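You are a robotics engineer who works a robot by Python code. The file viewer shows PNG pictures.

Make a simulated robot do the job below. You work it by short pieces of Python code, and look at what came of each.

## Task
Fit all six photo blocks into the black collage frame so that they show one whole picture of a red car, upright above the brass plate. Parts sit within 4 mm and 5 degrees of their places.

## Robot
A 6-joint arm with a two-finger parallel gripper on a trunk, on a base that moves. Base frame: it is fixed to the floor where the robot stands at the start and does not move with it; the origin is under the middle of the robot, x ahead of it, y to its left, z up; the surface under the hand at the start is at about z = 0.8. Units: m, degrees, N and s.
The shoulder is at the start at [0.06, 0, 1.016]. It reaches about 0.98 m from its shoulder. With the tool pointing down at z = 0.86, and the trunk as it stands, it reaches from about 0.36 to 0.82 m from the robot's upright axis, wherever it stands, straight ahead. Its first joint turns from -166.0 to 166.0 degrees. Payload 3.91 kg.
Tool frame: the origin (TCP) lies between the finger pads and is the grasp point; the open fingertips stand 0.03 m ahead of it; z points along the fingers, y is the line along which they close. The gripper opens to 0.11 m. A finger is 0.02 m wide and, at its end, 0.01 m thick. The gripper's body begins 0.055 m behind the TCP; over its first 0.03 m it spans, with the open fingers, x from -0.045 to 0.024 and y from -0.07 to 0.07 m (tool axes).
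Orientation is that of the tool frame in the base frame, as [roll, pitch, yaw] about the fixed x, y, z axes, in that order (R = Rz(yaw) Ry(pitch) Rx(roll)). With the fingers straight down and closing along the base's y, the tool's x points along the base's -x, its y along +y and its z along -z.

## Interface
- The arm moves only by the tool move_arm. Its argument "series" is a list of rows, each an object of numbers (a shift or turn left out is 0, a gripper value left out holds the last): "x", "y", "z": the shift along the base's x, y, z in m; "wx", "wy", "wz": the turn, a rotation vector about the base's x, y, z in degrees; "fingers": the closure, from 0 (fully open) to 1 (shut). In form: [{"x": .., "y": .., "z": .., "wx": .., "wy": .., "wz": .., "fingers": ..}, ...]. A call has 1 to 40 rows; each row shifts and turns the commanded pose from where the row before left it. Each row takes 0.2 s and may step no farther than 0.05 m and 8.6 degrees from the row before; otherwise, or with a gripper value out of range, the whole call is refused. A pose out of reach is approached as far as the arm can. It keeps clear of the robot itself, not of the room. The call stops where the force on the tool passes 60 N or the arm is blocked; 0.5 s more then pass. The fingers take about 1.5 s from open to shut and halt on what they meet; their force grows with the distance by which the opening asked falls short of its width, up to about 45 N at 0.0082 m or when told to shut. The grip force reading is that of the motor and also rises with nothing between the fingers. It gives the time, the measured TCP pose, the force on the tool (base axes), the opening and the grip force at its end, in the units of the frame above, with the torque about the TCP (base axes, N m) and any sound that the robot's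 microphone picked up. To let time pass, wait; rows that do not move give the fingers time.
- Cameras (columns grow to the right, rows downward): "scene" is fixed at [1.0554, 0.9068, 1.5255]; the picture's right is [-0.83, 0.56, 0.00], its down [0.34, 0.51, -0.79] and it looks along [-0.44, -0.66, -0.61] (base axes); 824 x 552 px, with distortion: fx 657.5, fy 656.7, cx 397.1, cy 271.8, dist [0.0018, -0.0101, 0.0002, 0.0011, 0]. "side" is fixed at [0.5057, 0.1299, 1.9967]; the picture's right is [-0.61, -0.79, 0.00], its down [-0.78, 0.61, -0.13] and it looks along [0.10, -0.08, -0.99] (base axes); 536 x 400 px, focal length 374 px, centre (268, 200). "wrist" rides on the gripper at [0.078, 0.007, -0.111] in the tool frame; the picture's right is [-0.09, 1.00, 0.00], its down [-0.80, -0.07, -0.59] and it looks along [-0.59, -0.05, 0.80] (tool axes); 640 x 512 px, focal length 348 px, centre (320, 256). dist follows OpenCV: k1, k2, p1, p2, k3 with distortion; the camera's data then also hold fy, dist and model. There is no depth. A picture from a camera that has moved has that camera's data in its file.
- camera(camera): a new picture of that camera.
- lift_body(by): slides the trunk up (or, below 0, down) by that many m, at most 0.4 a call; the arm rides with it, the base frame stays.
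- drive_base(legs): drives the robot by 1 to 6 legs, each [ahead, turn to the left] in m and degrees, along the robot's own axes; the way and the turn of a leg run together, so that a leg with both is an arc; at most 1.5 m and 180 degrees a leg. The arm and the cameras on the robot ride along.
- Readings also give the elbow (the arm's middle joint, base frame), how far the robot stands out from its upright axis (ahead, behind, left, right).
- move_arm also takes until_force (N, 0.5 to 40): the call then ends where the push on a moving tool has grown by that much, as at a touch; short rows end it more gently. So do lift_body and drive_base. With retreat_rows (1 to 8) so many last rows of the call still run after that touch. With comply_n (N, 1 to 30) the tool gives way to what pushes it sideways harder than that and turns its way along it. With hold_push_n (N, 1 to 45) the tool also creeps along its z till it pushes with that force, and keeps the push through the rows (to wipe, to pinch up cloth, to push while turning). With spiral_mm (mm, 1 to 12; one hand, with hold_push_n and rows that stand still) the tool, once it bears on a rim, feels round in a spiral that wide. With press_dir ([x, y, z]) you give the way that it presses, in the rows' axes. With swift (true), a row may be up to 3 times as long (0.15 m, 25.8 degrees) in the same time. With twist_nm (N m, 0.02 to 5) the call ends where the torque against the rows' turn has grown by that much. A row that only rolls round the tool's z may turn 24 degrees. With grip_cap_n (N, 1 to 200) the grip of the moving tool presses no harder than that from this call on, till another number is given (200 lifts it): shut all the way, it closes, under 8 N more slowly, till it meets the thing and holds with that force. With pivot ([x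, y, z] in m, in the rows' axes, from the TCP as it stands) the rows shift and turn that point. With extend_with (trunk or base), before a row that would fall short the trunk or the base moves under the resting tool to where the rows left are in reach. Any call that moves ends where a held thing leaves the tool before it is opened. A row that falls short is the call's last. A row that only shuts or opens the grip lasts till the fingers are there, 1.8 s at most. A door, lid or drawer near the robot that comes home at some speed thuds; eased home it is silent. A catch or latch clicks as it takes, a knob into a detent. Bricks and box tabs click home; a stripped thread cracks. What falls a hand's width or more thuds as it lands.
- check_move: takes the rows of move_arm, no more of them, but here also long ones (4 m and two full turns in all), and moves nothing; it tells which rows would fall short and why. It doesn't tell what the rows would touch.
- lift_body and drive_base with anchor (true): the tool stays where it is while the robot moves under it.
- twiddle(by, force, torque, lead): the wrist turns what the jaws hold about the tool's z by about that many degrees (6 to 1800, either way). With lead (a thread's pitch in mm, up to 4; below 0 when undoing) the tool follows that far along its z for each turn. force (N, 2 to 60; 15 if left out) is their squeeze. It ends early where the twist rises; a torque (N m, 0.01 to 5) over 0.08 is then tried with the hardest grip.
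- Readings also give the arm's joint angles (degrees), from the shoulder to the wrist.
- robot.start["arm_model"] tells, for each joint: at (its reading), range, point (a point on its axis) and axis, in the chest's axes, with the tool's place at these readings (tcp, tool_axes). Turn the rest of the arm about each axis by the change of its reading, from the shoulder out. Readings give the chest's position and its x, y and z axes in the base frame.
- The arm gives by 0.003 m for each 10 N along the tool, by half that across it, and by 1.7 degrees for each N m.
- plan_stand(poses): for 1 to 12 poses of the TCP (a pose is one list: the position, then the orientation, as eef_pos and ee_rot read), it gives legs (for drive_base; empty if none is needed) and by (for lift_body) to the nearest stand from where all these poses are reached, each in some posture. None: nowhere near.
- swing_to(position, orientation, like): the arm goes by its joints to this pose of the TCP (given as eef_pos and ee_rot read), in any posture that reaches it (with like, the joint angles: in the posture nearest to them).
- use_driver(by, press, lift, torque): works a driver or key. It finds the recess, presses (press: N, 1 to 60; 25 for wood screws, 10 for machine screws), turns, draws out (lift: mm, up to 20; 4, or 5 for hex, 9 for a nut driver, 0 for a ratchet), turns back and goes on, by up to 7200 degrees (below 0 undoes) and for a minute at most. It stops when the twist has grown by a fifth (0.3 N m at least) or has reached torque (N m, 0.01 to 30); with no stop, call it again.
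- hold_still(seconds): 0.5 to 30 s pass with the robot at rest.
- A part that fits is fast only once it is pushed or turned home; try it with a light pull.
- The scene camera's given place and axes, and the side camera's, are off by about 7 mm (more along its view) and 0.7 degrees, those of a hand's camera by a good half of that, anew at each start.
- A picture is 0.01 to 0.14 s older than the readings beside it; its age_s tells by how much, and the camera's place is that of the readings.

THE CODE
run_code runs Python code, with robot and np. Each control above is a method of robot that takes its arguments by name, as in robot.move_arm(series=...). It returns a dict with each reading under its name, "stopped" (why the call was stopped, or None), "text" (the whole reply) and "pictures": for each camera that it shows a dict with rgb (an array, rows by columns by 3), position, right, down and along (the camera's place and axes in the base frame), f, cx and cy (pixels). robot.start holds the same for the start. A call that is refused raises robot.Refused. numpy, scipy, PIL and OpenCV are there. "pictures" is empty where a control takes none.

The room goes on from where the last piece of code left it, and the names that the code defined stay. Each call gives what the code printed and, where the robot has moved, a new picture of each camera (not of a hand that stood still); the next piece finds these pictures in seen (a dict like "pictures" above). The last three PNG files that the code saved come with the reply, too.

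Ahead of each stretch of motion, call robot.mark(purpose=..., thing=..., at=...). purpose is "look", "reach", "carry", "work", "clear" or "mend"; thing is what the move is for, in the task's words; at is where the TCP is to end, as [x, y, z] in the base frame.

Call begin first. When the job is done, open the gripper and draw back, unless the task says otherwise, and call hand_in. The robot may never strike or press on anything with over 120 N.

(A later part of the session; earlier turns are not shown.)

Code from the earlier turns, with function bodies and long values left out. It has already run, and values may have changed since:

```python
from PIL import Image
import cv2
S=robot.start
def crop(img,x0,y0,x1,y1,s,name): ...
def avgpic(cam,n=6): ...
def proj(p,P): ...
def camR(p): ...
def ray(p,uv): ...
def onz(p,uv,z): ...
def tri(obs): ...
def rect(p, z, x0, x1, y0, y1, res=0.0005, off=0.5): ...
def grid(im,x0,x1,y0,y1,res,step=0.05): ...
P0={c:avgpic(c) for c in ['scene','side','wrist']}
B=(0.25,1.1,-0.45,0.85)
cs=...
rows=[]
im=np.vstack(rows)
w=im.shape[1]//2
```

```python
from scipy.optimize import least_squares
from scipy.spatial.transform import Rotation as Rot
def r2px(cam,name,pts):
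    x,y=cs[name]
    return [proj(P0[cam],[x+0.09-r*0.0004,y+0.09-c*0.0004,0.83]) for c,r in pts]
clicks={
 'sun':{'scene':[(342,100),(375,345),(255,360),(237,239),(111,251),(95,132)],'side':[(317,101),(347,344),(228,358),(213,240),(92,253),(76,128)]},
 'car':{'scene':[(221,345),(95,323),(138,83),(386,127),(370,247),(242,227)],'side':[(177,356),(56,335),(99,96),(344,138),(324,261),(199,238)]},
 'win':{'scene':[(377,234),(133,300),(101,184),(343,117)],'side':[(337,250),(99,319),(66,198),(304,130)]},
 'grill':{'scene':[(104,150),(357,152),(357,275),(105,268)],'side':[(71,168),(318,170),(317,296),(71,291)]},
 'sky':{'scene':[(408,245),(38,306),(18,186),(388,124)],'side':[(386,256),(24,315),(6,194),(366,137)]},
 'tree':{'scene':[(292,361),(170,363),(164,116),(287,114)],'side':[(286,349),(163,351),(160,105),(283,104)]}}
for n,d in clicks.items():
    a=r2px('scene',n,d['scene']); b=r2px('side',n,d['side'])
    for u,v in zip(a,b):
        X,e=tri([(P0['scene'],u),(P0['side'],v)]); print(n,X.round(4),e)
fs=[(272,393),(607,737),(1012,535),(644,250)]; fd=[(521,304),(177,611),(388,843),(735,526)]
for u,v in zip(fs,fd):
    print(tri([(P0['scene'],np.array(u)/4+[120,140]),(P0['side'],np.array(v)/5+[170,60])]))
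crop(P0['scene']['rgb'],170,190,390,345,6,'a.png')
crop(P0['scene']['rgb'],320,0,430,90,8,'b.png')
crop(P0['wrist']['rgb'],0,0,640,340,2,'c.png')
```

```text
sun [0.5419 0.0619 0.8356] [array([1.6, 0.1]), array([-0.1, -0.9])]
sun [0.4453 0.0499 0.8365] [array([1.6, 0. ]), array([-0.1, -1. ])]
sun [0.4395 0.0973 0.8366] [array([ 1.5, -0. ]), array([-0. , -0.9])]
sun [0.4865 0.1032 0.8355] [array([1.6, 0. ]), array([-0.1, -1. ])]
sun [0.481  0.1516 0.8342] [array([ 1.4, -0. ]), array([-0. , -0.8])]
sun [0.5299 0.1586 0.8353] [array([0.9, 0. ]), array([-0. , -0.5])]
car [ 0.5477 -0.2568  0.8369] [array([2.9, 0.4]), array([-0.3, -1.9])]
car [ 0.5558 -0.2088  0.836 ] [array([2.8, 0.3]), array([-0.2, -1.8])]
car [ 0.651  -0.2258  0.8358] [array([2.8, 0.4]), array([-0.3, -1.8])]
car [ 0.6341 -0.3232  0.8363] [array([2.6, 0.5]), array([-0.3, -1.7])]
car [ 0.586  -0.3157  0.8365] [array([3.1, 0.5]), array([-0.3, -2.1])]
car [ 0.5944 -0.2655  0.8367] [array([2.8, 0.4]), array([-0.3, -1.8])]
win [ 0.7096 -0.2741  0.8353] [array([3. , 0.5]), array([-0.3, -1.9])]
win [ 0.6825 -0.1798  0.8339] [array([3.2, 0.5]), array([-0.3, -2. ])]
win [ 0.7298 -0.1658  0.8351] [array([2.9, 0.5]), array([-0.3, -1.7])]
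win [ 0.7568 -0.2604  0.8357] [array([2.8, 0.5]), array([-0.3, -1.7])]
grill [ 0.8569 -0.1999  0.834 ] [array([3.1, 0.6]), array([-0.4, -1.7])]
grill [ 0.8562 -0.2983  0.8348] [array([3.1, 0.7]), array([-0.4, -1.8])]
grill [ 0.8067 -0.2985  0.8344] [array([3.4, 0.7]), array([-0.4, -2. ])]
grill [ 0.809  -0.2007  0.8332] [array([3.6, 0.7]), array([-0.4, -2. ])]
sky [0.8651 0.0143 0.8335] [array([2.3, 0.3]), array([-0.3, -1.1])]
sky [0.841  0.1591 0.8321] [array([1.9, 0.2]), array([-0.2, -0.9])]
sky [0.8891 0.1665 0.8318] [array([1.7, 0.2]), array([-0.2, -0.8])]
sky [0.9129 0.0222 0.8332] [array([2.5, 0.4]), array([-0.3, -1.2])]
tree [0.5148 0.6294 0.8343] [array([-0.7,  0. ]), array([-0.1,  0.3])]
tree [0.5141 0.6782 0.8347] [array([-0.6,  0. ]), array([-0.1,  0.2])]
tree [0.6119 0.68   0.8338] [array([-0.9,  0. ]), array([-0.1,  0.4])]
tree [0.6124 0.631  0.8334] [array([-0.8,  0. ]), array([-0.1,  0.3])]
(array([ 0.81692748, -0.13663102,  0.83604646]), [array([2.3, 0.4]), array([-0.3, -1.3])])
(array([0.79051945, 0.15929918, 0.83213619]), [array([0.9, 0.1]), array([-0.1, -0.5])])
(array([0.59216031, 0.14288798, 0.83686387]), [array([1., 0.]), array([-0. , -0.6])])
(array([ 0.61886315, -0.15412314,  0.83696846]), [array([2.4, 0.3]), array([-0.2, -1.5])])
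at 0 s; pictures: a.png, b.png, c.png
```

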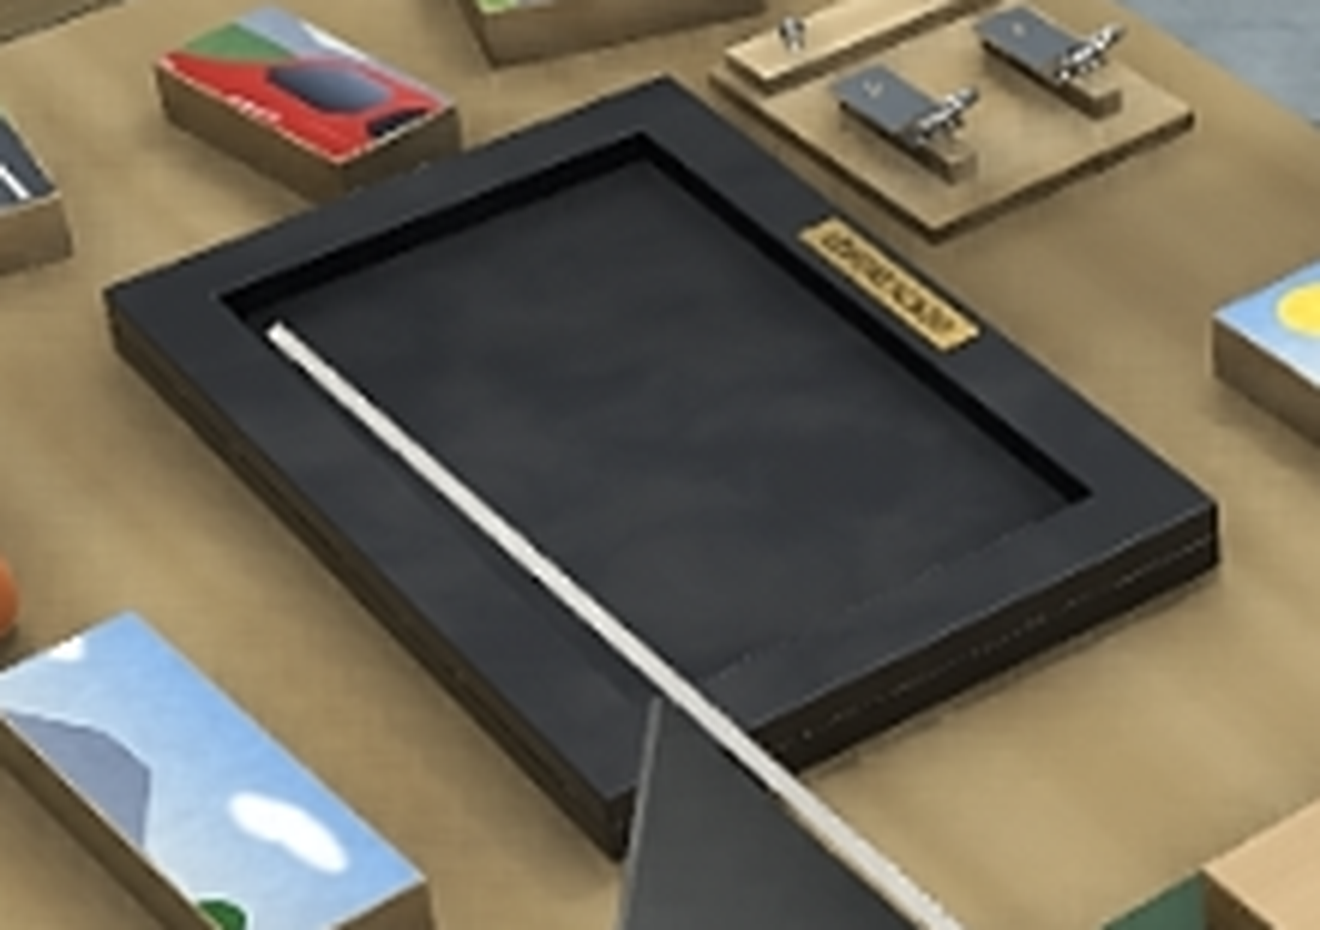

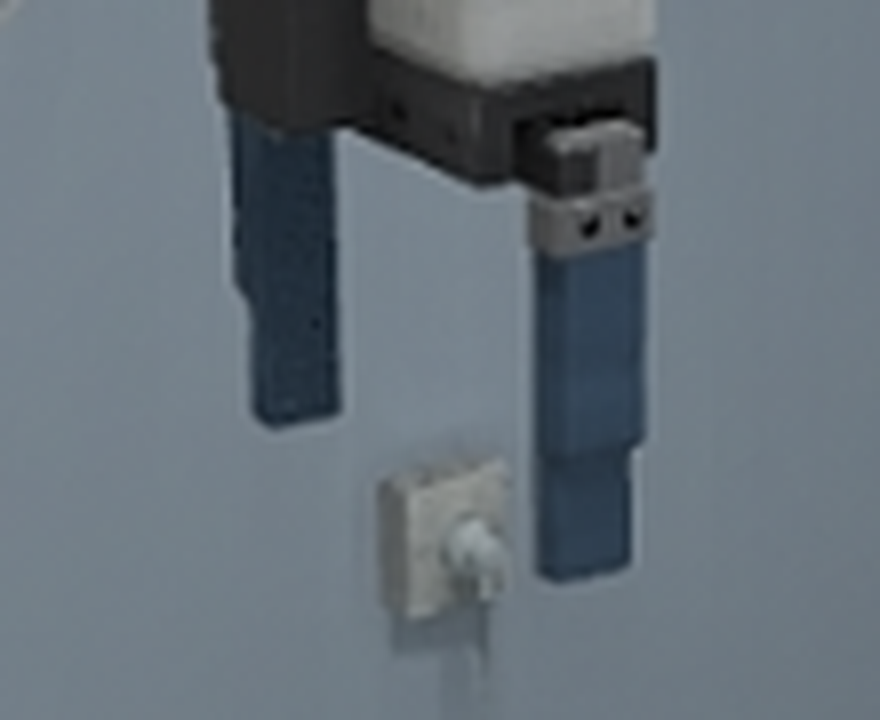

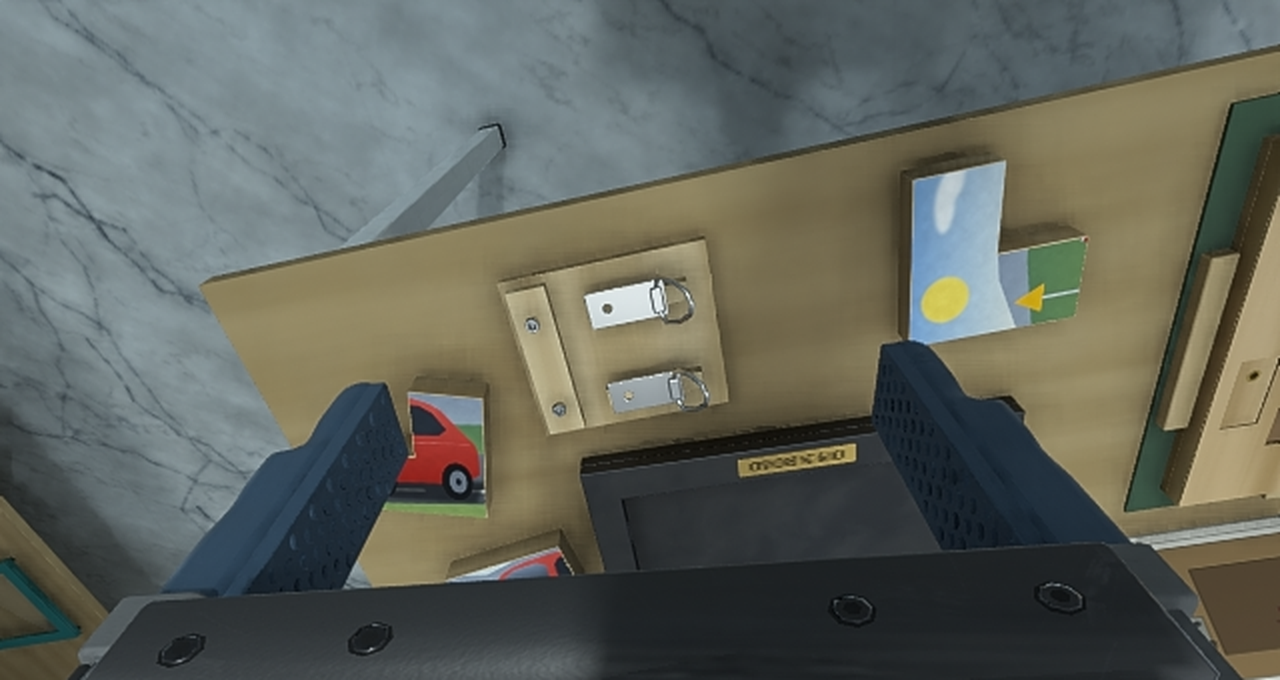

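```python
from scipy.ndimage import map_coordinates, gaussian_filter1d
POLY={'sun':[(1.5,2.5),(1.5,0.5),(0.5,0.5),(0.5,1.5),(-0.5,1.5),(-0.5,2.5)],
'car':[(0.5,-0.5),(0.5,-1.5),(-1.5,-1.5),(-1.5,0.5),(-0.5,0.5),(-0.5,-0.5)],
'win':[(0.5,1.5),(0.5,-0.5),(-0.5,-0.5),(-0.5,1.5)],
'grill':[(-0.5,2.5),(-0.5,0.5),(-1.5,0.5),(-1.5,2.5)],
'sky':[(1.5,0.5),(1.5,-2.5),(0.5,-2.5),(0.5,0.5)],
'tree':[(0.5,-1.5),(0.5,-2.5),(-1.5,-2.5),(-1.5,-1.5)]}
POLY={k:np.array(v,float) for k,v in POLY.items()}
REF={k:(v.min(0)+v.max(0))/2 for k,v in POLY.items()}
def _inw(v):
    e=np.roll(v,-1,0)-v; e/=np.linalg.norm(e,axis=1,keepdims=True); n=np.stack([e[:,1],-e[:,0]],1)
    return n+np.roll(n,1,0)
INW={k:_inw(v) for k,v in POLY.items()}
print(INW['win'])
def R2(t): t=np.radians(t); return np.array([[np.cos(t),-np.sin(t)],[np.sin(t),np.cos(t)]])
def lpoly(M,n): return (POLY[n]-REF[n])*M['pitch'][0]+INW[n]*M['gap'][0]/2
def wpoly(M,key):
    n=key.split('_')[0]; q=M[key]; return lpoly(M,n)@R2(q[2]).T+q[:2]
def fpoly(M,dims,key='frame'):
    q=M[key]; a,b=dims/2
    return np.array([(a,b),(a,-b),(-a,-b),(-a,b)])@R2(q[2]).T+q[:2]
def z3(v,z): return np.c_[v,np.full(len(v),z)]
def corr(M,cam,p,extra=None):
    d=M['c_'+cam]
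    if extra is not None: d=d+extra
    R=camR(p); q=dict(p); q['position']=p['position']+R@d[:3]
    R=R@Rot.from_rotvec(np.radians(d[3:6])).as_matrix(); q['right'],q['down'],q['along']=R.T
    return q
def loop(M,name):
    key,lev=name
    zt=M['zt'][0]
    if key.startswith('frame'):
        if lev=='ot': return z3(fpoly(M,M['fo'],key),zt+M['hf'][0])
        if lev=='ob': return z3(fpoly(M,M['fo'],key),zt)
        if lev=='it': return z3(fpoly(M,M['fi'],key),zt+M['hf'][0])
        if lev=='ib': return z3(fpoly(M,M['fi'],key),zt+M['hf'][0]-M['dr'][0])
    z0=zt+(M['hf'][0]-M['dr'][0] if '_in' in key else 0)
    return z3(wpoly(M,key),z0+(M['hb'][0] if lev=='t' else 0))
M={'c_scene':np.zeros(6),'c_side':np.zeros(6),'c_wrist':np.zeros(6),'zt':np.array([0.805]),'hb':np.array([0.025]),'hf':np.array([0.023]),'dr':np.array([0.011]),
   'pitch':np.array([0.05]),'gap':np.array([0.001]),'fo':np.array([0.2,0.3]),'fi':np.array([0.15,0.25]),'frame':np.array([0.704,0.003,5.0]),
   'sun':np.array([0.485,0.1,-83.]),'car':np.array([0.594,-0.266,170.]),'win':np.array([0.72,-0.22,196.]),'grill':np.array([0.832,-0.25,0.]),'sky':np.array([0.877,0.09,189.]),'tree':np.array([0.563,0.655,181.])}
PRI={'c_scene':(np.zeros(6),np.array([.005,.005,.009,.5,.5,.5])),'c_side':(np.zeros(6),np.array([.005,.005,.009,.5,.5,.5])),'c_wrist':(np.zeros(6),np.array([.003,.003,.005,.3,.3,.3])),
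     'zt':(np.array([0.8]),np.array([.01]))}
PTS=[] # (cam,pic,loopname,idx,uv,sigma) or (cam,pic,None,xyz,uv,sigma)
for n,d in clicks.items():
    for c in ['scene','side']:
        for i,u in enumerate(r2px(c,n,d[c])): PTS.append((c,P0[c],(n,'t'),i,u,0.7))
def add(c,p,name,lst,s,o,sig=0.7):
    for i,u in lst.items(): PTS.append((c,p,name,i,np.array(u)/s+o,sig))
add('scene',P0['scene'],('frame','ot'),{1:(104,291),0:(610,802),3:(1216,503),2:(666,74)},6,[170,190])
add('scene',P0['scene'],('frame','ob'),{1:(113,345),0:(616,860),3:(1218,562)},6,[170,190])
add('scene',P0['scene'],('frame','it'),{1:(217,297),2:(641,131),3:(1095,492)},6,[170,190])
add('scene',P0['scene'],('frame','ib'),{2:(642,159)},6,[170,190])
add('side',P0['side'],('frame','ot'),{1:(521,304),0:(177,611),3:(388,843),2:(735,526)},5,[170,60])
add('scene',P0['scene'],('sun','b'),{0:(1009,451),5:(1151,546),4:(1230,506)},4,[120,140])
add('scene',P0['scene'],('sky','b'),{1:(491,827),2:(382,888),3:(189,697)},4,[120,140])
add('wrist',P0['wrist'],('sun','t'),{1:(889,121),2:(1029,91),3:(1018,230),4:(1152,204),5:(1134,322)},3,[160,50])
add('wrist',P0['wrist'],('car','t'),{0:(132,437),1:(246,446),2:(250,626)},3,[160,50])
add('wrist',P0['wrist'],('frame','ot'),{2:(391,562)},3,[160,50])
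add('wrist',P0['wrist'],('frame','it'),{2:(453,598)},3,[160,50])
def toolR(r): return Rot.from_euler('xyz',r['ee_rot'],degrees=True).as_matrix()
def t2w(r,v): return np.array(r['eef_pos'])+np.asarray(v,float)@toolR(r).T
# fingertips in the scene picture
PTS.append(('scene',P0['scene'],None,t2w(S,[0,-0.055,0.03]),np.array([308,421])/8+[320,0],1.0))
PTS.append(('scene',P0['scene'],None,t2w(S,[0,0.065,0.03]),np.array([596,576])/8+[320,0],1.0))
VIEWS=[] # dict(cam,pic,edges=[(loopname,i,uv array,sigma)])
def resid(M,usepts=True):
    out=[]; cache={}
    def L(n):
        if n not in cache: cache[n]=loop(M,n)
        return cache[n]
    cc={}
    for c,p,name,i,u,sg in PTS:
        if id(p) not in cc: cc[id(p)]=corr(M,c,p)
        out.append((proj(cc[id(p)],i if name is None else L(name)[i])-u)/sg)
    for v in VIEWS:
        q=corr(M,v['cam'],v['pic'],M.get('e_'+v['id']))
        pr={}
        for name,i,uv,sg in v['edges']:
            if name not in pr: pr[name]=proj(q,L(name))
            a=pr[name][i]; b=pr[name][(i+1)%len(pr[name])]; t=(b-a)/np.linalg.norm(b-a)
            out.append(((uv-a)@np.array([-t[1],t[0]]))/sg)
    return np.concatenate(out)
def solve(M,keys=None):
    keys=keys or list(M); sz=[len(M[k]) for k in keys]
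    def un(x):
        N=dict(M); o=0
        for k,s in zip(keys,sz): N[k]=x[o:o+s]; o+=s
        return N
    def f(x):
        N=un(x); r=resid(N); r=np.sign(r)*np.sqrt(2*(np.sqrt(1+r*r)-1))
        return np.concatenate([r]+[(N[k]-PRI[k][0])/PRI[k][1] for k in keys if k in PRI])
    s=least_squares(f,np.concatenate([M[k] for k in keys]),x_scale='jac',max_nfev=25)
    sd=np.sqrt(np.diag(np.linalg.pinv(s.jac.T@s.jac,rcond=1e-18)))
    return un(s.x),{k:v for k,v in un(sd).items() if k in keys}
np.set_printoptions(suppress=True,precision=4,linewidth=150)
M,SD=solve(M)
for k in M: print(k,M[k],SD[k])
print(np.round(resid(M),1))
```

```text
[[-1. -1.]
 [-1.  1.]
 [ 1.  1.]
 [ 1. -1.]]
c_scene [-0.0035  0.0036  0.0073 -0.1376  0.5271  0.0536] [0.0038 0.003  0.0067 0.1189 0.1666 0.1498]
c_side [ 0.0015  0.0006 -0.0043 -0.0378  0.2755 -0.2665] [0.0043 0.0041 0.0051 0.1924 0.2215 0.1964]
c_wrist [-0.0003  0.0016 -0.0021 -0.0859  0.1666 -0.2488] [0.0027 0.0023 0.0019 0.2446 0.248  0.202 ]
zt [0.8004] [0.0028]
hb [0.0214] [0.0007]
hf [0.0224] [0.0009]
dr [0.0106] [0.0018]
pitch [0.0499] [0.0004]
gap [0.0011] [0.0006]
fo [0.2015 0.3011] [0.0015 0.0021]
fi [0.151  0.2505] [0.0016 0.0022]
frame [ 0.6979 -0.0021  5.1625] [0.0023 0.0029 0.2352]
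sun [  0.4788   0.1004 -82.7118] [0.0021 0.0026 0.3367]
car [  0.5862  -0.2745 169.5824] [0.0022 0.0036 0.5155]
win [  0.7132  -0.2267 195.6527] [0.0024 0.0036 0.7242]
grill [ 0.8265 -0.2555 -0.9017] [0.0028 0.0039 0.6924]
sky [  0.8722   0.0877 189.1928] [0.0029 0.0031 0.3574]
tree [  0.556    0.6556 180.834 ] [0.0031 0.0042 0.4469]
[-0.3  0.1 -0.2  0.2  0.3  0.4 -0.6  0.4  0.2 -0.2 -0.2  0.  -0.  -0.  -0.1 -0.1 -0.1  0.1 -0.7 -0.5 -0.7 -0.   0.1  0.6  1.1 -0.1  0.6 -0.6 -0.4
 -0.5 -0.3 -0.3  0.5  0.3 -0.4  0.1  0.1  0.3  0.3 -0.2  0.5 -0.6  0.1  0.4 -0.7  0.1 -0.1 -0.3  0.1  0.1  0.3 -0.5  0.  -0.1 -0.1  0.2 -0.3  0.1
 -0.4 -0.8  0.2 -0.3  0.2  0.4 -0.4 -0.2 -0.1  0.1 -0.   0.3  1.2 -0.3  0.3 -0.3  0.2  0.4 -0.5 -0.1 -0.3 -0.3 -0.1  0.2  0.2  0.  -0.   0.2 -0.1
  0.2  0.3 -0.  -0.2 -0.1 -0.2  0.1  0.4 -0.2 -0.2  0.2 -0.1  0.2 -0.  -0.3  0.2  0.1 -0.1  0.2  0.1 -0.1  0.2  0.1 -0.1  0.2 -0.2 -0.1 -0.6 -0.7
  0.1 -0.1 -0.1  0.1  0.9  1.1  0.2  0.5 -0.   0.3 -0.4  0.1 -0.3  0.1 -0.4  0.6  0.3 -0.   0.4  0.   0.1  0.5  0.7  0.4  0.2  0.  -0.1 -1.1  0.1
  0.1  0.4 -1.2  0.  -0.5 -0.3 -0.2  0.5  0.4 -0.   0.1  0.1 -0.3 -0.7  0.   0.8 -0.9 -0.2  1.1  0.1  0.1 -0.5  0.6  0.9 -0.1 -0.2  0.   0.1 -0.2
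  0.1 -0.2 -0.4  0. ]
at 0 s; pictures: none, as the robot has not moved
```

```python
# grasp point in the block's own axes and tool heading relative to the block
GR={'sky':((0,0),-90),'tree':((0,0),0),'grill':((0,0),-90),'car':((-0.025,0.017),-90),'sun':((0.025,-0.017),90),'win':((0,0),-90)}
def wrap(a): return (a+180)%360-180
def goal(M,n,off=(0,0)):
    q=M['frame']; return np.r_[q[:2]+R2(q[2])@(REF[n]*0.05+off),q[2]]
def gpose(q,n): return q[:2]+R2(q[2])@GR[n][0], wrap(q[2]+GR[n][1])
poses=[]
for n in GR:
    a,pa=gpose(M[n],n); b,pb=gpose(goal(M,n),n); print(n,a,round(pa,1),b,round(pb,1))
    for z in (0.84,0.92): poses.append([a[0],a[1],z,180,0,wrap(180+pa)])
r=robot.plan_stand(poses=[[float(v) for v in p] for p in poses]); print(r)
AM=S['arm_model']
def fk(q):
    R=np.eye(3);t=np.zeros(3)
    for i in range(7):
        ax=np.array(AM['axis'][i]); 
        if not ax.any(): continue
        Ri=Rot.from_rotvec(ax/np.linalg.norm(ax)*np.radians(q[i]-AM['at'][i])).as_matrix(); p=np.array(AM['point'][i])
        t=t+R@(p-Ri@p); R=R@Ri
    return R@AM['tcp']+t, R@np.array(AM['tool_axes']).T
def ik(pos,psi,chest):
    d=np.array(pos)-chest; az=np.degrees(np.arctan2(d[1],d[0]-0.06))
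    def f(x): return fk([-az,x[0],0,x[1],0,180-x[0]-x[1],0])[0]-d
    s=least_squares(f,[40,80]); return np.round([-az,*s.x,180-s.x.sum(),wrap(az-psi),1000*np.linalg.norm(s.fun)],1)
for dx in (0.1,0.13):
  for p in poses: print(dx,np.round(p[:3],3),ik(p[:3],p[5]-180,np.array([dx,0,1.0153])))
```

```text
sky [0.8722 0.0877] 99.2 [ 0.7522 -0.0474] -84.8
tree [0.556  0.6556] -179.2 [ 0.682 -0.104] 5.2
grill [ 0.8265 -0.2555] -90.9 [0.6413 0.0681] -84.8
car [ 0.6077 -0.2957] 79.6 [ 0.6488 -0.0146] -84.8
sun [0.4651 0.0734] 7.3 [0.7425 0.0601] 95.2
win [ 0.7132 -0.2267] 105.7 [0.6956 0.0228] -84.8
{'stopped': None, 'text': 'legs: [[0.0, 21.8], [0.4039, 0.0], [0.0, -21.8]]\nby: -0.3', 'legs': [[0.0, 21.8], [0.4039, 0.0], [0.0, -21.8]], 'by': -0.3, 'pictures': {}}
0.1 [0.872 0.088 0.84 ] [ -7.   61.3  54.9  63.8 -92.2   0.1]
0.1 [0.872 0.088 0.92 ] [ -7.   56.5  51.7  71.8 -92.2   0.1]
0.1 [0.556 0.656 0.84 ] [ -58.9   74.9   26.7   78.3 -122.     0.1]
0.1 [0.556 0.656 0.92 ] [ -58.9   76.2   11.7   92.1 -122.     0.2]
0.1 [ 0.827 -0.256  0.84 ] [21.  60.6 56.4 63.1 69.9  0.1]
0.1 [ 0.827 -0.256  0.92 ] [21.  55.7 53.3 71.  69.9  0.1]
0.1 [ 0.608 -0.296  0.84 ] [  33.4   37.7  103.3   39.  -113.     0.1]
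0.1 [ 0.608 -0.296  0.92 ] [  33.4   30.3  101.2   48.5 -113.     0.1]
0.1 [0.465 0.073 0.84 ] [-13.5  18.1 143.3  18.5   6.2   0.1]
0.1 [0.465 0.073 0.92 ] [-13.5   5.4 140.5  34.1   6.2   0.1]
0.1 [ 0.713 -0.227  0.84 ] [  22.3   44.2   89.9   45.8 -127.9    0.1]
0.1 [ 0.713 -0.227  0.92 ] [  22.3   37.7   87.7   54.6 -127.9    0.1]
0.13 [0.872 0.088 0.84 ] [ -7.3  56.1  65.5  58.4 -91.9   0.1]
0.13 [0.872 0.088 0.92 ] [ -7.3  50.8  62.8  66.3 -91.9   0.1]
0.13 [0.556 0.656 0.84 ] [ -60.8   69.1   38.7   72.1 -120.     0.1]
0.13 [0.556 0.656 0.92 ] [ -60.8   65.5   33.7   80.8 -120.     0.1]
0.13 [ 0.827 -0.256  0.84 ] [21.9 55.8 66.2 58.  69.   0.1]
0.13 [ 0.827 -0.256  0.92 ] [21.9 50.5 63.5 66.  69.   0.1]
0.13 [ 0.608 -0.296  0.84 ] [  35.3   35.3  108.3   36.4 -114.9    0.1]
0.13 [ 0.608 -0.296  0.92 ] [  35.3   27.5  106.2   46.4 -114.9    0.1]
0.13 [0.465 0.073 0.84 ] [-14.9  15.8 148.   16.2   7.7   0.1]
0.13 [0.465 0.073 0.92 ] [-14.9   1.9 145.   33.2   7.7   0.1]
0.13 [ 0.713 -0.227  0.84 ] [  23.4   41.2   96.2   42.6 -129.1    0.1]
0.13 [ 0.713 -0.227  0.92 ] [  23.4   34.3   94.    51.7 -129.1    0.1]
at 0 s; pictures: scene, wrist, side
```

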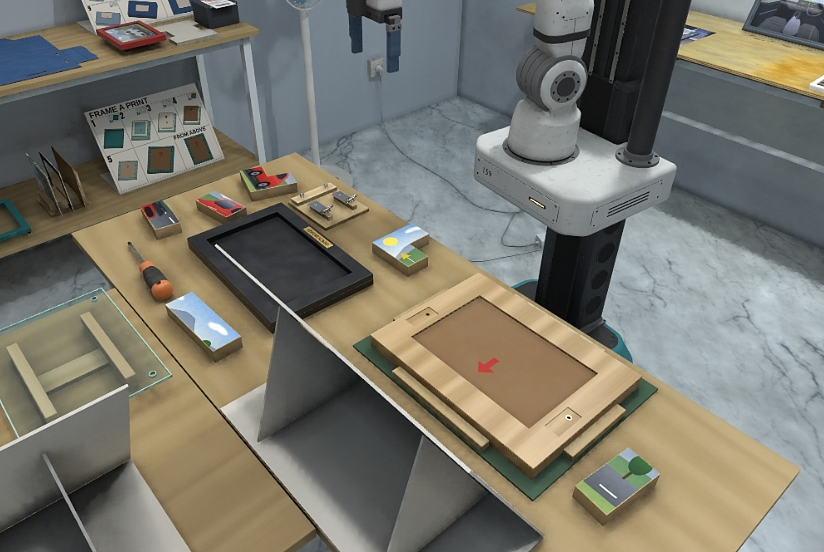

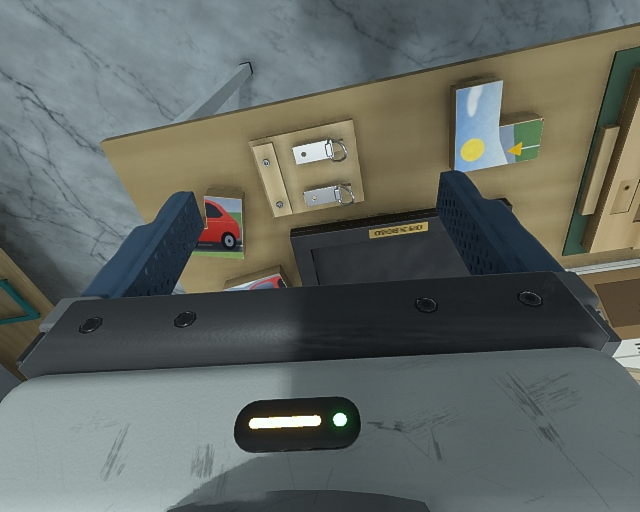

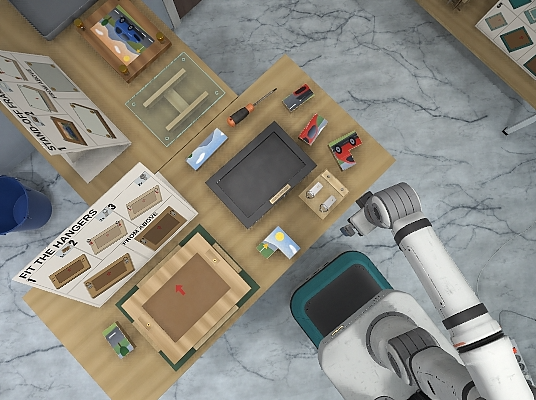

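```python
cS,cD=corr(M,'scene',P0['scene']),corr(M,'side',P0['side'])
print('easel top corner',tri([(cS,np.array([216,246])),(cD,np.array([140,162]))]))
GR['sun']=((-0.017,0.025),0)
robot.mark(purpose='reach',thing='photo block with sky and cloud',at=[0.872,0.088,0.843])
r=robot.drive_base(legs=[[0.13,0]]); print(r['text'])
R1=r
W1=avgpic('wrist'); print({a:b for a,b in W1.items() if a!='rgb'})
SC1=avgpic('scene'); SD1=avgpic('side')
crop(W1['rgb'],60,0,620,310,3,'a.png')
```

```text
easel top corner (array([0.873 , 0.2521, 1.0627]), [array([0.2, 0. ]), array([-0. , -0.1])])
clock: 1.7
eef_pos: [0.5543, -0.1029, 1.1184]
ee_rot: [180.0, 0.1, 179.9]
ft_force: [0.1, 0.1, 0.9]
torque: [0.03, 0.0, 0.01]
width: 0.11
finger_force: 0.2
joint angles: [15.8, -3.2, 0.0, 113.5, 0.0, 69.6, -15.7]
elbow: [0.2086, -0.006, 1.4183]
trunk travel left (down, up): [-0.441, 0.169]
robot x, y, heading: [0.1327, -0.0003, 0.3]
stands out: [0.47, 0.26, 0.263, 0.263]
chest position: [0.1321, 0.0, 1.0162]
chest axes: [[1.0, -0.0002, -0.0004], [0.0002, 1.0, 0.0], [0.0004, 0.0, 1.0]]
{'position': array([ 0.4759, -0.0958,  1.2318]), 'right': array([ 0.0891,  0.996 , -0.0019]), 'down': array([ 0.8012, -0.0705,  0.5941]), 'along': array([ 0.5916, -0.0545, -0.8044]), 'f': 347.6, 'cx': 320.0, 'cy': 256.0, 'age_s': 0.037}
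at 2 s; pictures: scene, wrist, side, a.png
```

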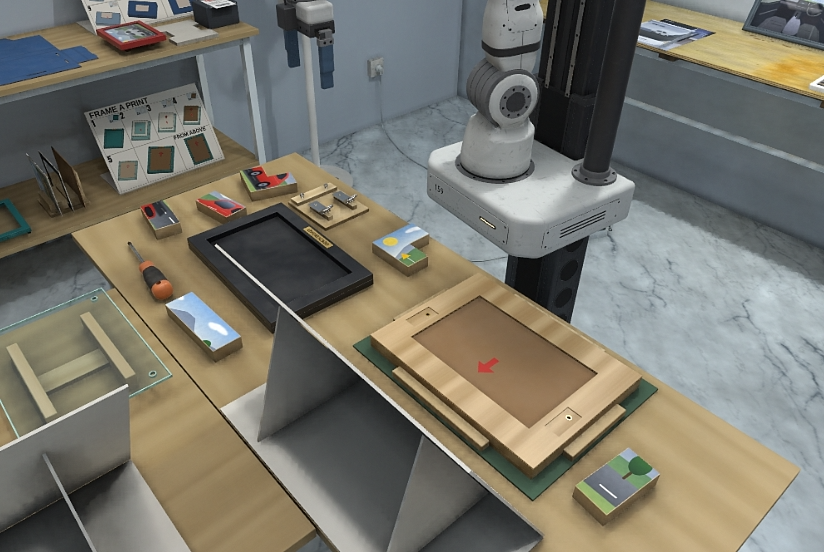

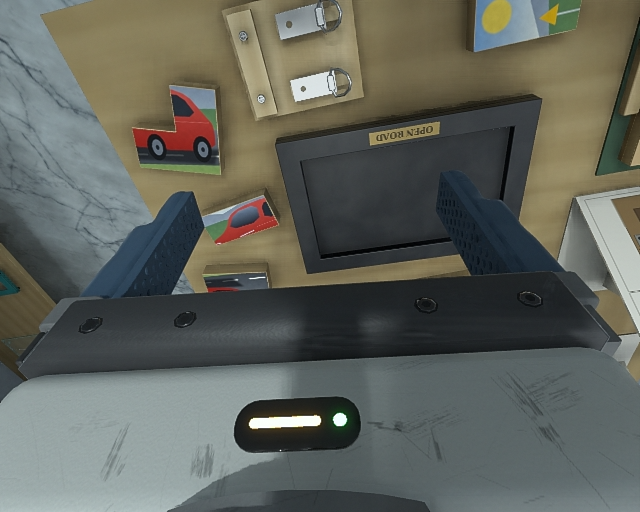

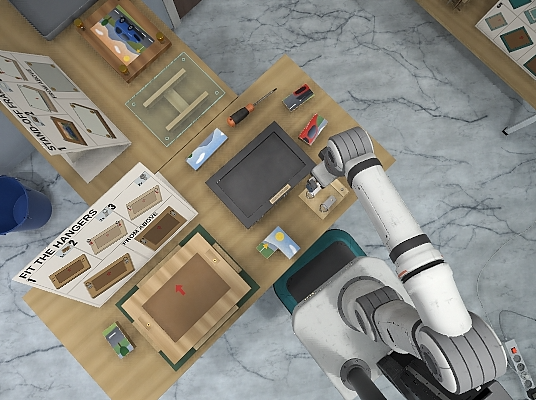

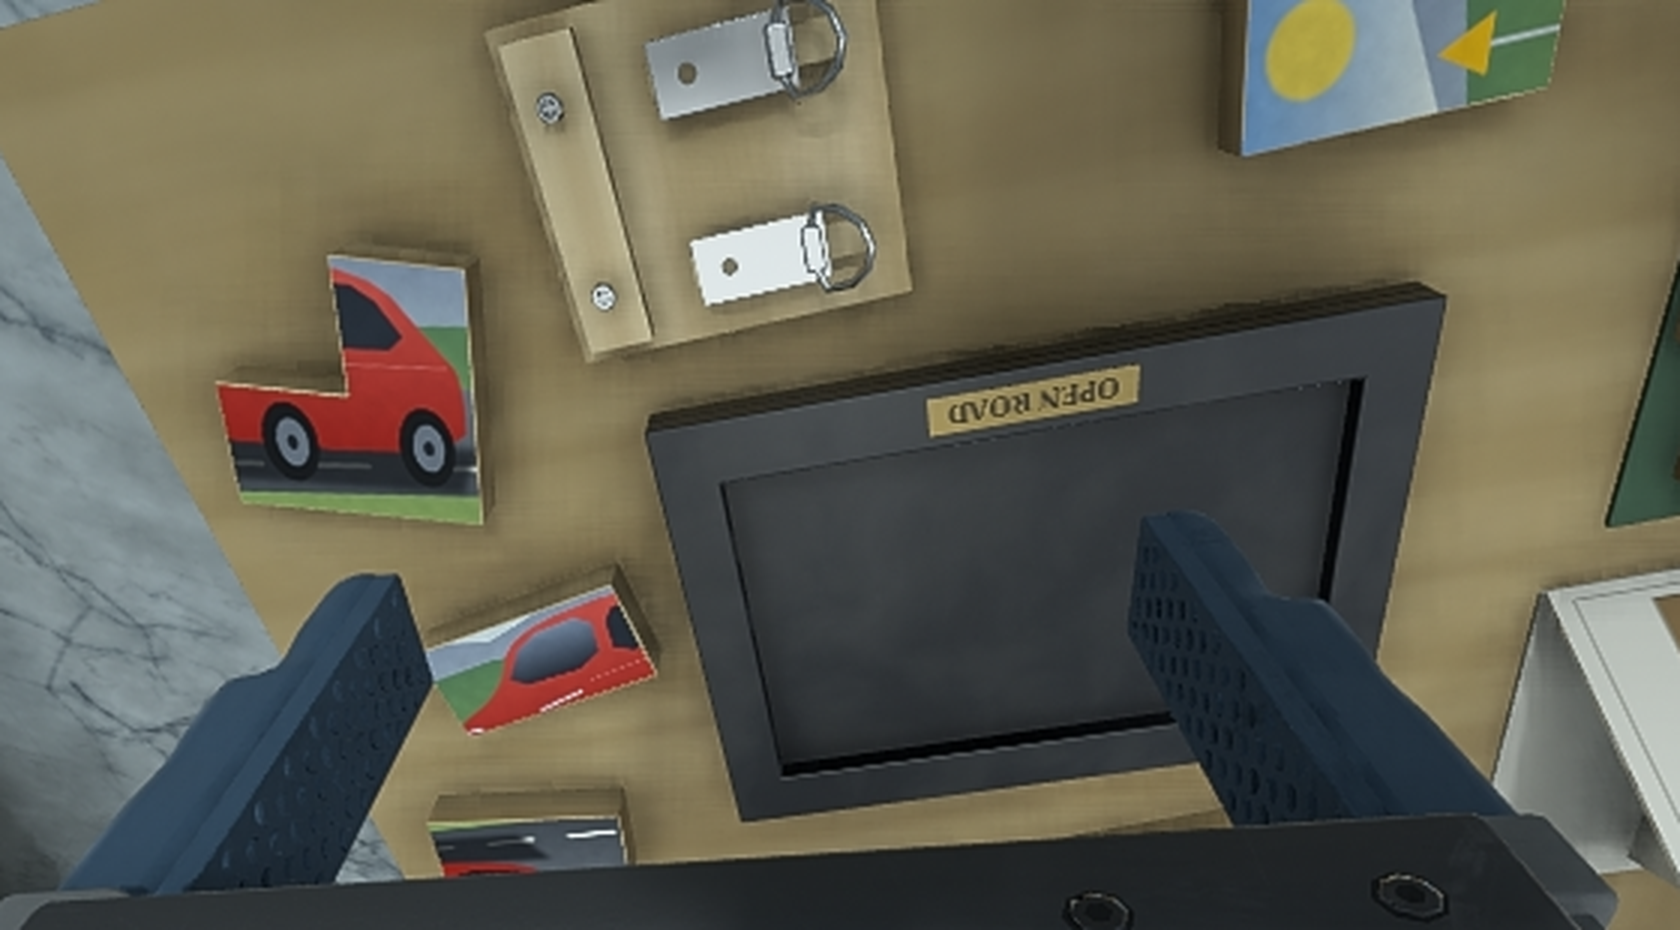

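```python
HE=[(S,P0['wrist']),(R1,W1)]
def mount():
    Rs=Rot.from_matrix([toolR(r).T@camR(p) for r,p in HE]).mean().as_matrix()
    ts=np.array([(camR(p)@Rs.T).T@(p['position']-r['eef_pos']) for r,p in HE])
    return Rs,ts.mean(0),ts.std(0)
MR,MT,_=mount(); print(MR.T,MT)
def tool(p):
    R=camR(p)@MR.T; return p['position']-R@MT,R
def psi_of(R): return np.degrees(np.arctan2(-R[1,0],-R[0,0]))
def gripmask(M,p,width):
    t,R=tool(p); q=corr(M,'wrist',p); m=np.zeros((512,640),np.uint8)
    cv2.fillPoly(m,[np.array([(0,330),(55,292),(580,264),(640,300),(640,512),(0,512)],np.int32)],1)
    for s in (-1,1):
        for z0,z1,th in ((0.03,0.0,0.0105),(0.003,-0.055,0.0175)):
            P=np.array([[x,s*(width/2+y),z] for x in(-.0105,.0105) for y in (0,th) for z in (z0,z1)])
            cv2.fillConvexPoly(m,cv2.convexHull(np.round(proj(q,t+P@R.T)).astype(np.int32)),1)
    return cv2.dilate(m,np.ones((11,11),np.uint8))
def inpoly(P,V):
    x,y=P[...,0],P[...,1]; c=np.zeros(x.shape,bool)
    for a,b in zip(V,np.roll(V,-1,0)):
        c^=((a[1]>y)!=(b[1]>y))&(x<(b[0]-a[0])*(y-a[1])/(b[1]-a[1]+1e-15)+a[0])
    return c
def hidden(M,X,c,keys):
    d=c-X; d/=np.linalg.norm(d,axis=1,keepdims=True)
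    Q=X[:,None]+d[:,None]*np.r_[0.0004,np.arange(0.001,0.12,0.001)][None,:,None]
    h=np.zeros(len(X),bool)
    for k in keys:
        if k.startswith('frame'):
            o=loop(M,(k,'ot')); i=loop(M,(k,'ib'))
            h|=((Q[...,2]<o[0,2])&inpoly(Q,o)&~(inpoly(Q,i)&(Q[...,2]>i[0,2]))).any(1)
        else:
            t=loop(M,(k,'t')); b=loop(M,(k,'b'))
            n=np.cross(t[2]-t[1],t[1]-t[0]); n/=np.linalg.norm(n); n*=np.sign(n[2])
            h|=(((Q-t[0])@n<0)&((Q-b[0])@n>0)&inpoly(Q,t)).any(1)
    return h
def measure(M,v,w=3.0):
    p=v['pic']; q=corr(M,v['cam'],p,M.get('e_'+v['id'])); img=p['rgb'].astype(float); H,W=img.shape[:2]
    mask=gripmask(M,p,v['width']) if v['cam']=='wrist' else v.get('mask',np.zeros((H,W),np.uint8))
    v['edges']=[]; ss=np.arange(-w-1.5,w+1.51,0.25)
    for name in v['loops']:
        L=loop(M,name)
        for i in range(len(L)):
            if (name,i) in v.get('skip',[]): continue
            A,B=L[i],L[(i+1)%len(L)]
            if min((A-q['position'])@q['along'],(B-q['position'])@q['along'])<0.01: continue
            a,b=proj(q,A),proj(q,B); ln=np.linalg.norm(b-a); t=(b-a)/ln; n=np.array([-t[1],t[0]])
            k=int(np.clip(ln/7,2,60)); X=A+(B-A)*((np.arange(k)+1)/(k+1))[:,None]; U=proj(q,X)
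            ok=(U[:,0]>5)&(U[:,0]<W-5)&(U[:,1]>5)&(U[:,1]<H-5)
            if not ok.any(): continue
            X,U=X[ok],U[ok]; ok=~hidden(M,X,q['position'],v['solids'])&(mask[U[:,1].astype(int),U[:,0].astype(int)]==0)
            out=[]
            for u in U[ok]:
                G=u+ss[:,None,None]*n+np.arange(-3,3.1,1)[None,:,None]*t-0.5
                pr=np.stack([map_coordinates(img[...,c],[G[...,1],G[...,0]],order=1,mode='nearest').mean(1) for c in range(3)],1)
                g=np.linalg.norm(gaussian_filter1d(pr,2,axis=0,order=1),axis=1)*4
                j=6+np.argmax(g[6:-6])
                if g[j]<v.get('thr',7) or g[j]<g[j-1] or g[j]<g[j+1]: continue
                s=ss[j]+0.25*0.5*(g[j-1]-g[j+1])/(g[j-1]-2*g[j]+g[j+1]-1e-9)
                out.append(u+s*n)
            if len(out)>=2: v['edges'].append((name,i,np.array(out),0.45*max(1,np.sqrt(len(out)/4))*(1.5 if name[1] in('b','ob') else 1)))
def show(M,v,box,s,name,pts=True):
    x0,y0,x1,y1=box; p=v['pic']; q=corr(M,v['cam'],p,M.get('e_'+v['id']))
    im=np.array(Image.fromarray(p['rgb'][y0:y1,x0:x1]).resize(((x1-x0)*s,(y1-y0)*s),Image.LANCZOS))
    for nm in v['loops']:
        L=loop(M,nm)
        for i in range(len(L)):
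            k=int(np.linalg.norm(L[i]-L[(i+1)%len(L)])/0.004)
            X=np.linspace(L[i],L[(i+1)%len(L)],k); X=X[~hidden(M,X,q['position'],v['solids'])&((X-q['position'])@q['along']>0.02)]
            for u in (proj(q,X)-[x0,y0])*s: cv2.circle(im,tuple(int(a) for a in u),1,(0,255,255),-1)
    if pts:
        for nm,i,uv,sg in v['edges']:
            for u in (uv-[x0,y0])*s: cv2.circle(im,tuple(int(a) for a in u),1,(255,0,255),-1)
    Image.fromarray(im).save(name)
def loops_of(keys):
    o=[]
    for k in keys: o+=[(k,l) for l in (('ot','ob','it','ib') if k.startswith('frame') else ('t','b'))]
    return o
def addview(id_,cam,pic,keys,width=0.11,solids=None,**kw):
    global VIEWS
    VIEWS=[v for v in VIEWS if v['id']!=id_]
    v=dict(id=id_,cam=cam,pic=pic,loops=loops_of(keys),solids=solids or keys,width=width,edges=[],**kw); VIEWS.append(v)
    if cam=='wrist':
        M['e_'+id_]=np.zeros(6); PRI['e_'+id_]=(np.zeros(6),np.array([.0002]*3+[.04]*3))
    return v
ALL=['frame']+list(POLY)
v0=addview('w0','wrist',P0['wrist'],['frame','sun','car','win']); v1=addview('w1','wrist',W1,['frame','sun','car','win','grill'])
vs=addview('s0','scene',P0['scene'],ALL); vd=addview('d0','side',P0['side'],ALL); vd['loops']=[l for l in vd['loops'] if l[1] in('t','ot')]
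PTS=[(c,p,n,i,u,1.0 if n is None else 3.0) for c,p,n,i,u,s in PTS if n is None]
import time
for w in (3,2):
    t0=time.time()
    for v in VIEWS: measure(M,v,w)
    M,SD=solve(M); print(time.time()-t0)
def rep(keys=None):
    for k in keys or M:
        if keys or not k.startswith('e_'): print(k,M[k],SD.get(k))
rep()
show(M,v1,(60,0,620,310),3,'a.png'); show(M,vs,(120,140,460,380),4,'b.png')
```

```text
[[-0.087   0.9962  0.0019]
 [-0.8023 -0.0689 -0.5929]
 [-0.5906 -0.0531  0.8052]] [ 0.0778  0.0074 -0.1129]
1.70871901512146
1.8302037715911865
c_scene [-0.0056  0.0072  0.0106  0.0719  0.5871  0.2588] [0.0032 0.0022 0.0045 0.074  0.1273 0.1003]
c_side [ 0.0021 -0.0016 -0.0045 -0.0975  0.2687 -0.0257] [0.0039 0.0035 0.0032 0.1622 0.1908 0.1511]
c_wrist [-0.0006  0.0025 -0.0008  0.0566  0.2684 -0.0997] [0.0024 0.0019 0.0013 0.1181 0.1221 0.1276]
zt [0.7996] [0.0019]
hb [0.0231] [0.0003]
hf [0.0247] [0.0003]
dr [0.0108] [0.0004]
pitch [0.0501] [0.0002]
gap [0.0014] [0.0003]
fo [0.2009 0.3024] [0.0008 0.0011]
fi [0.1523 0.2526] [0.0007 0.0009]
frame [ 0.6977 -0.0025  4.7727] [0.0019 0.0024 0.1591]
sun [  0.4792   0.1004 -83.0897] [0.0018 0.0023 0.2242]
car [  0.5857  -0.2737 169.8093] [0.0019 0.0026 0.249 ]
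win [  0.711   -0.2275 195.5584] [0.002  0.0026 0.4925]
grill [ 0.8257 -0.2555 -1.8799] [0.0022 0.0028 0.7902]
sky [  0.8718   0.0867 188.8871] [0.0022 0.0025 0.3628]
tree [  0.5598   0.6545 180.8966] [0.0025 0.0031 0.3867]
at 2 s; pictures: a.png, b.png
```

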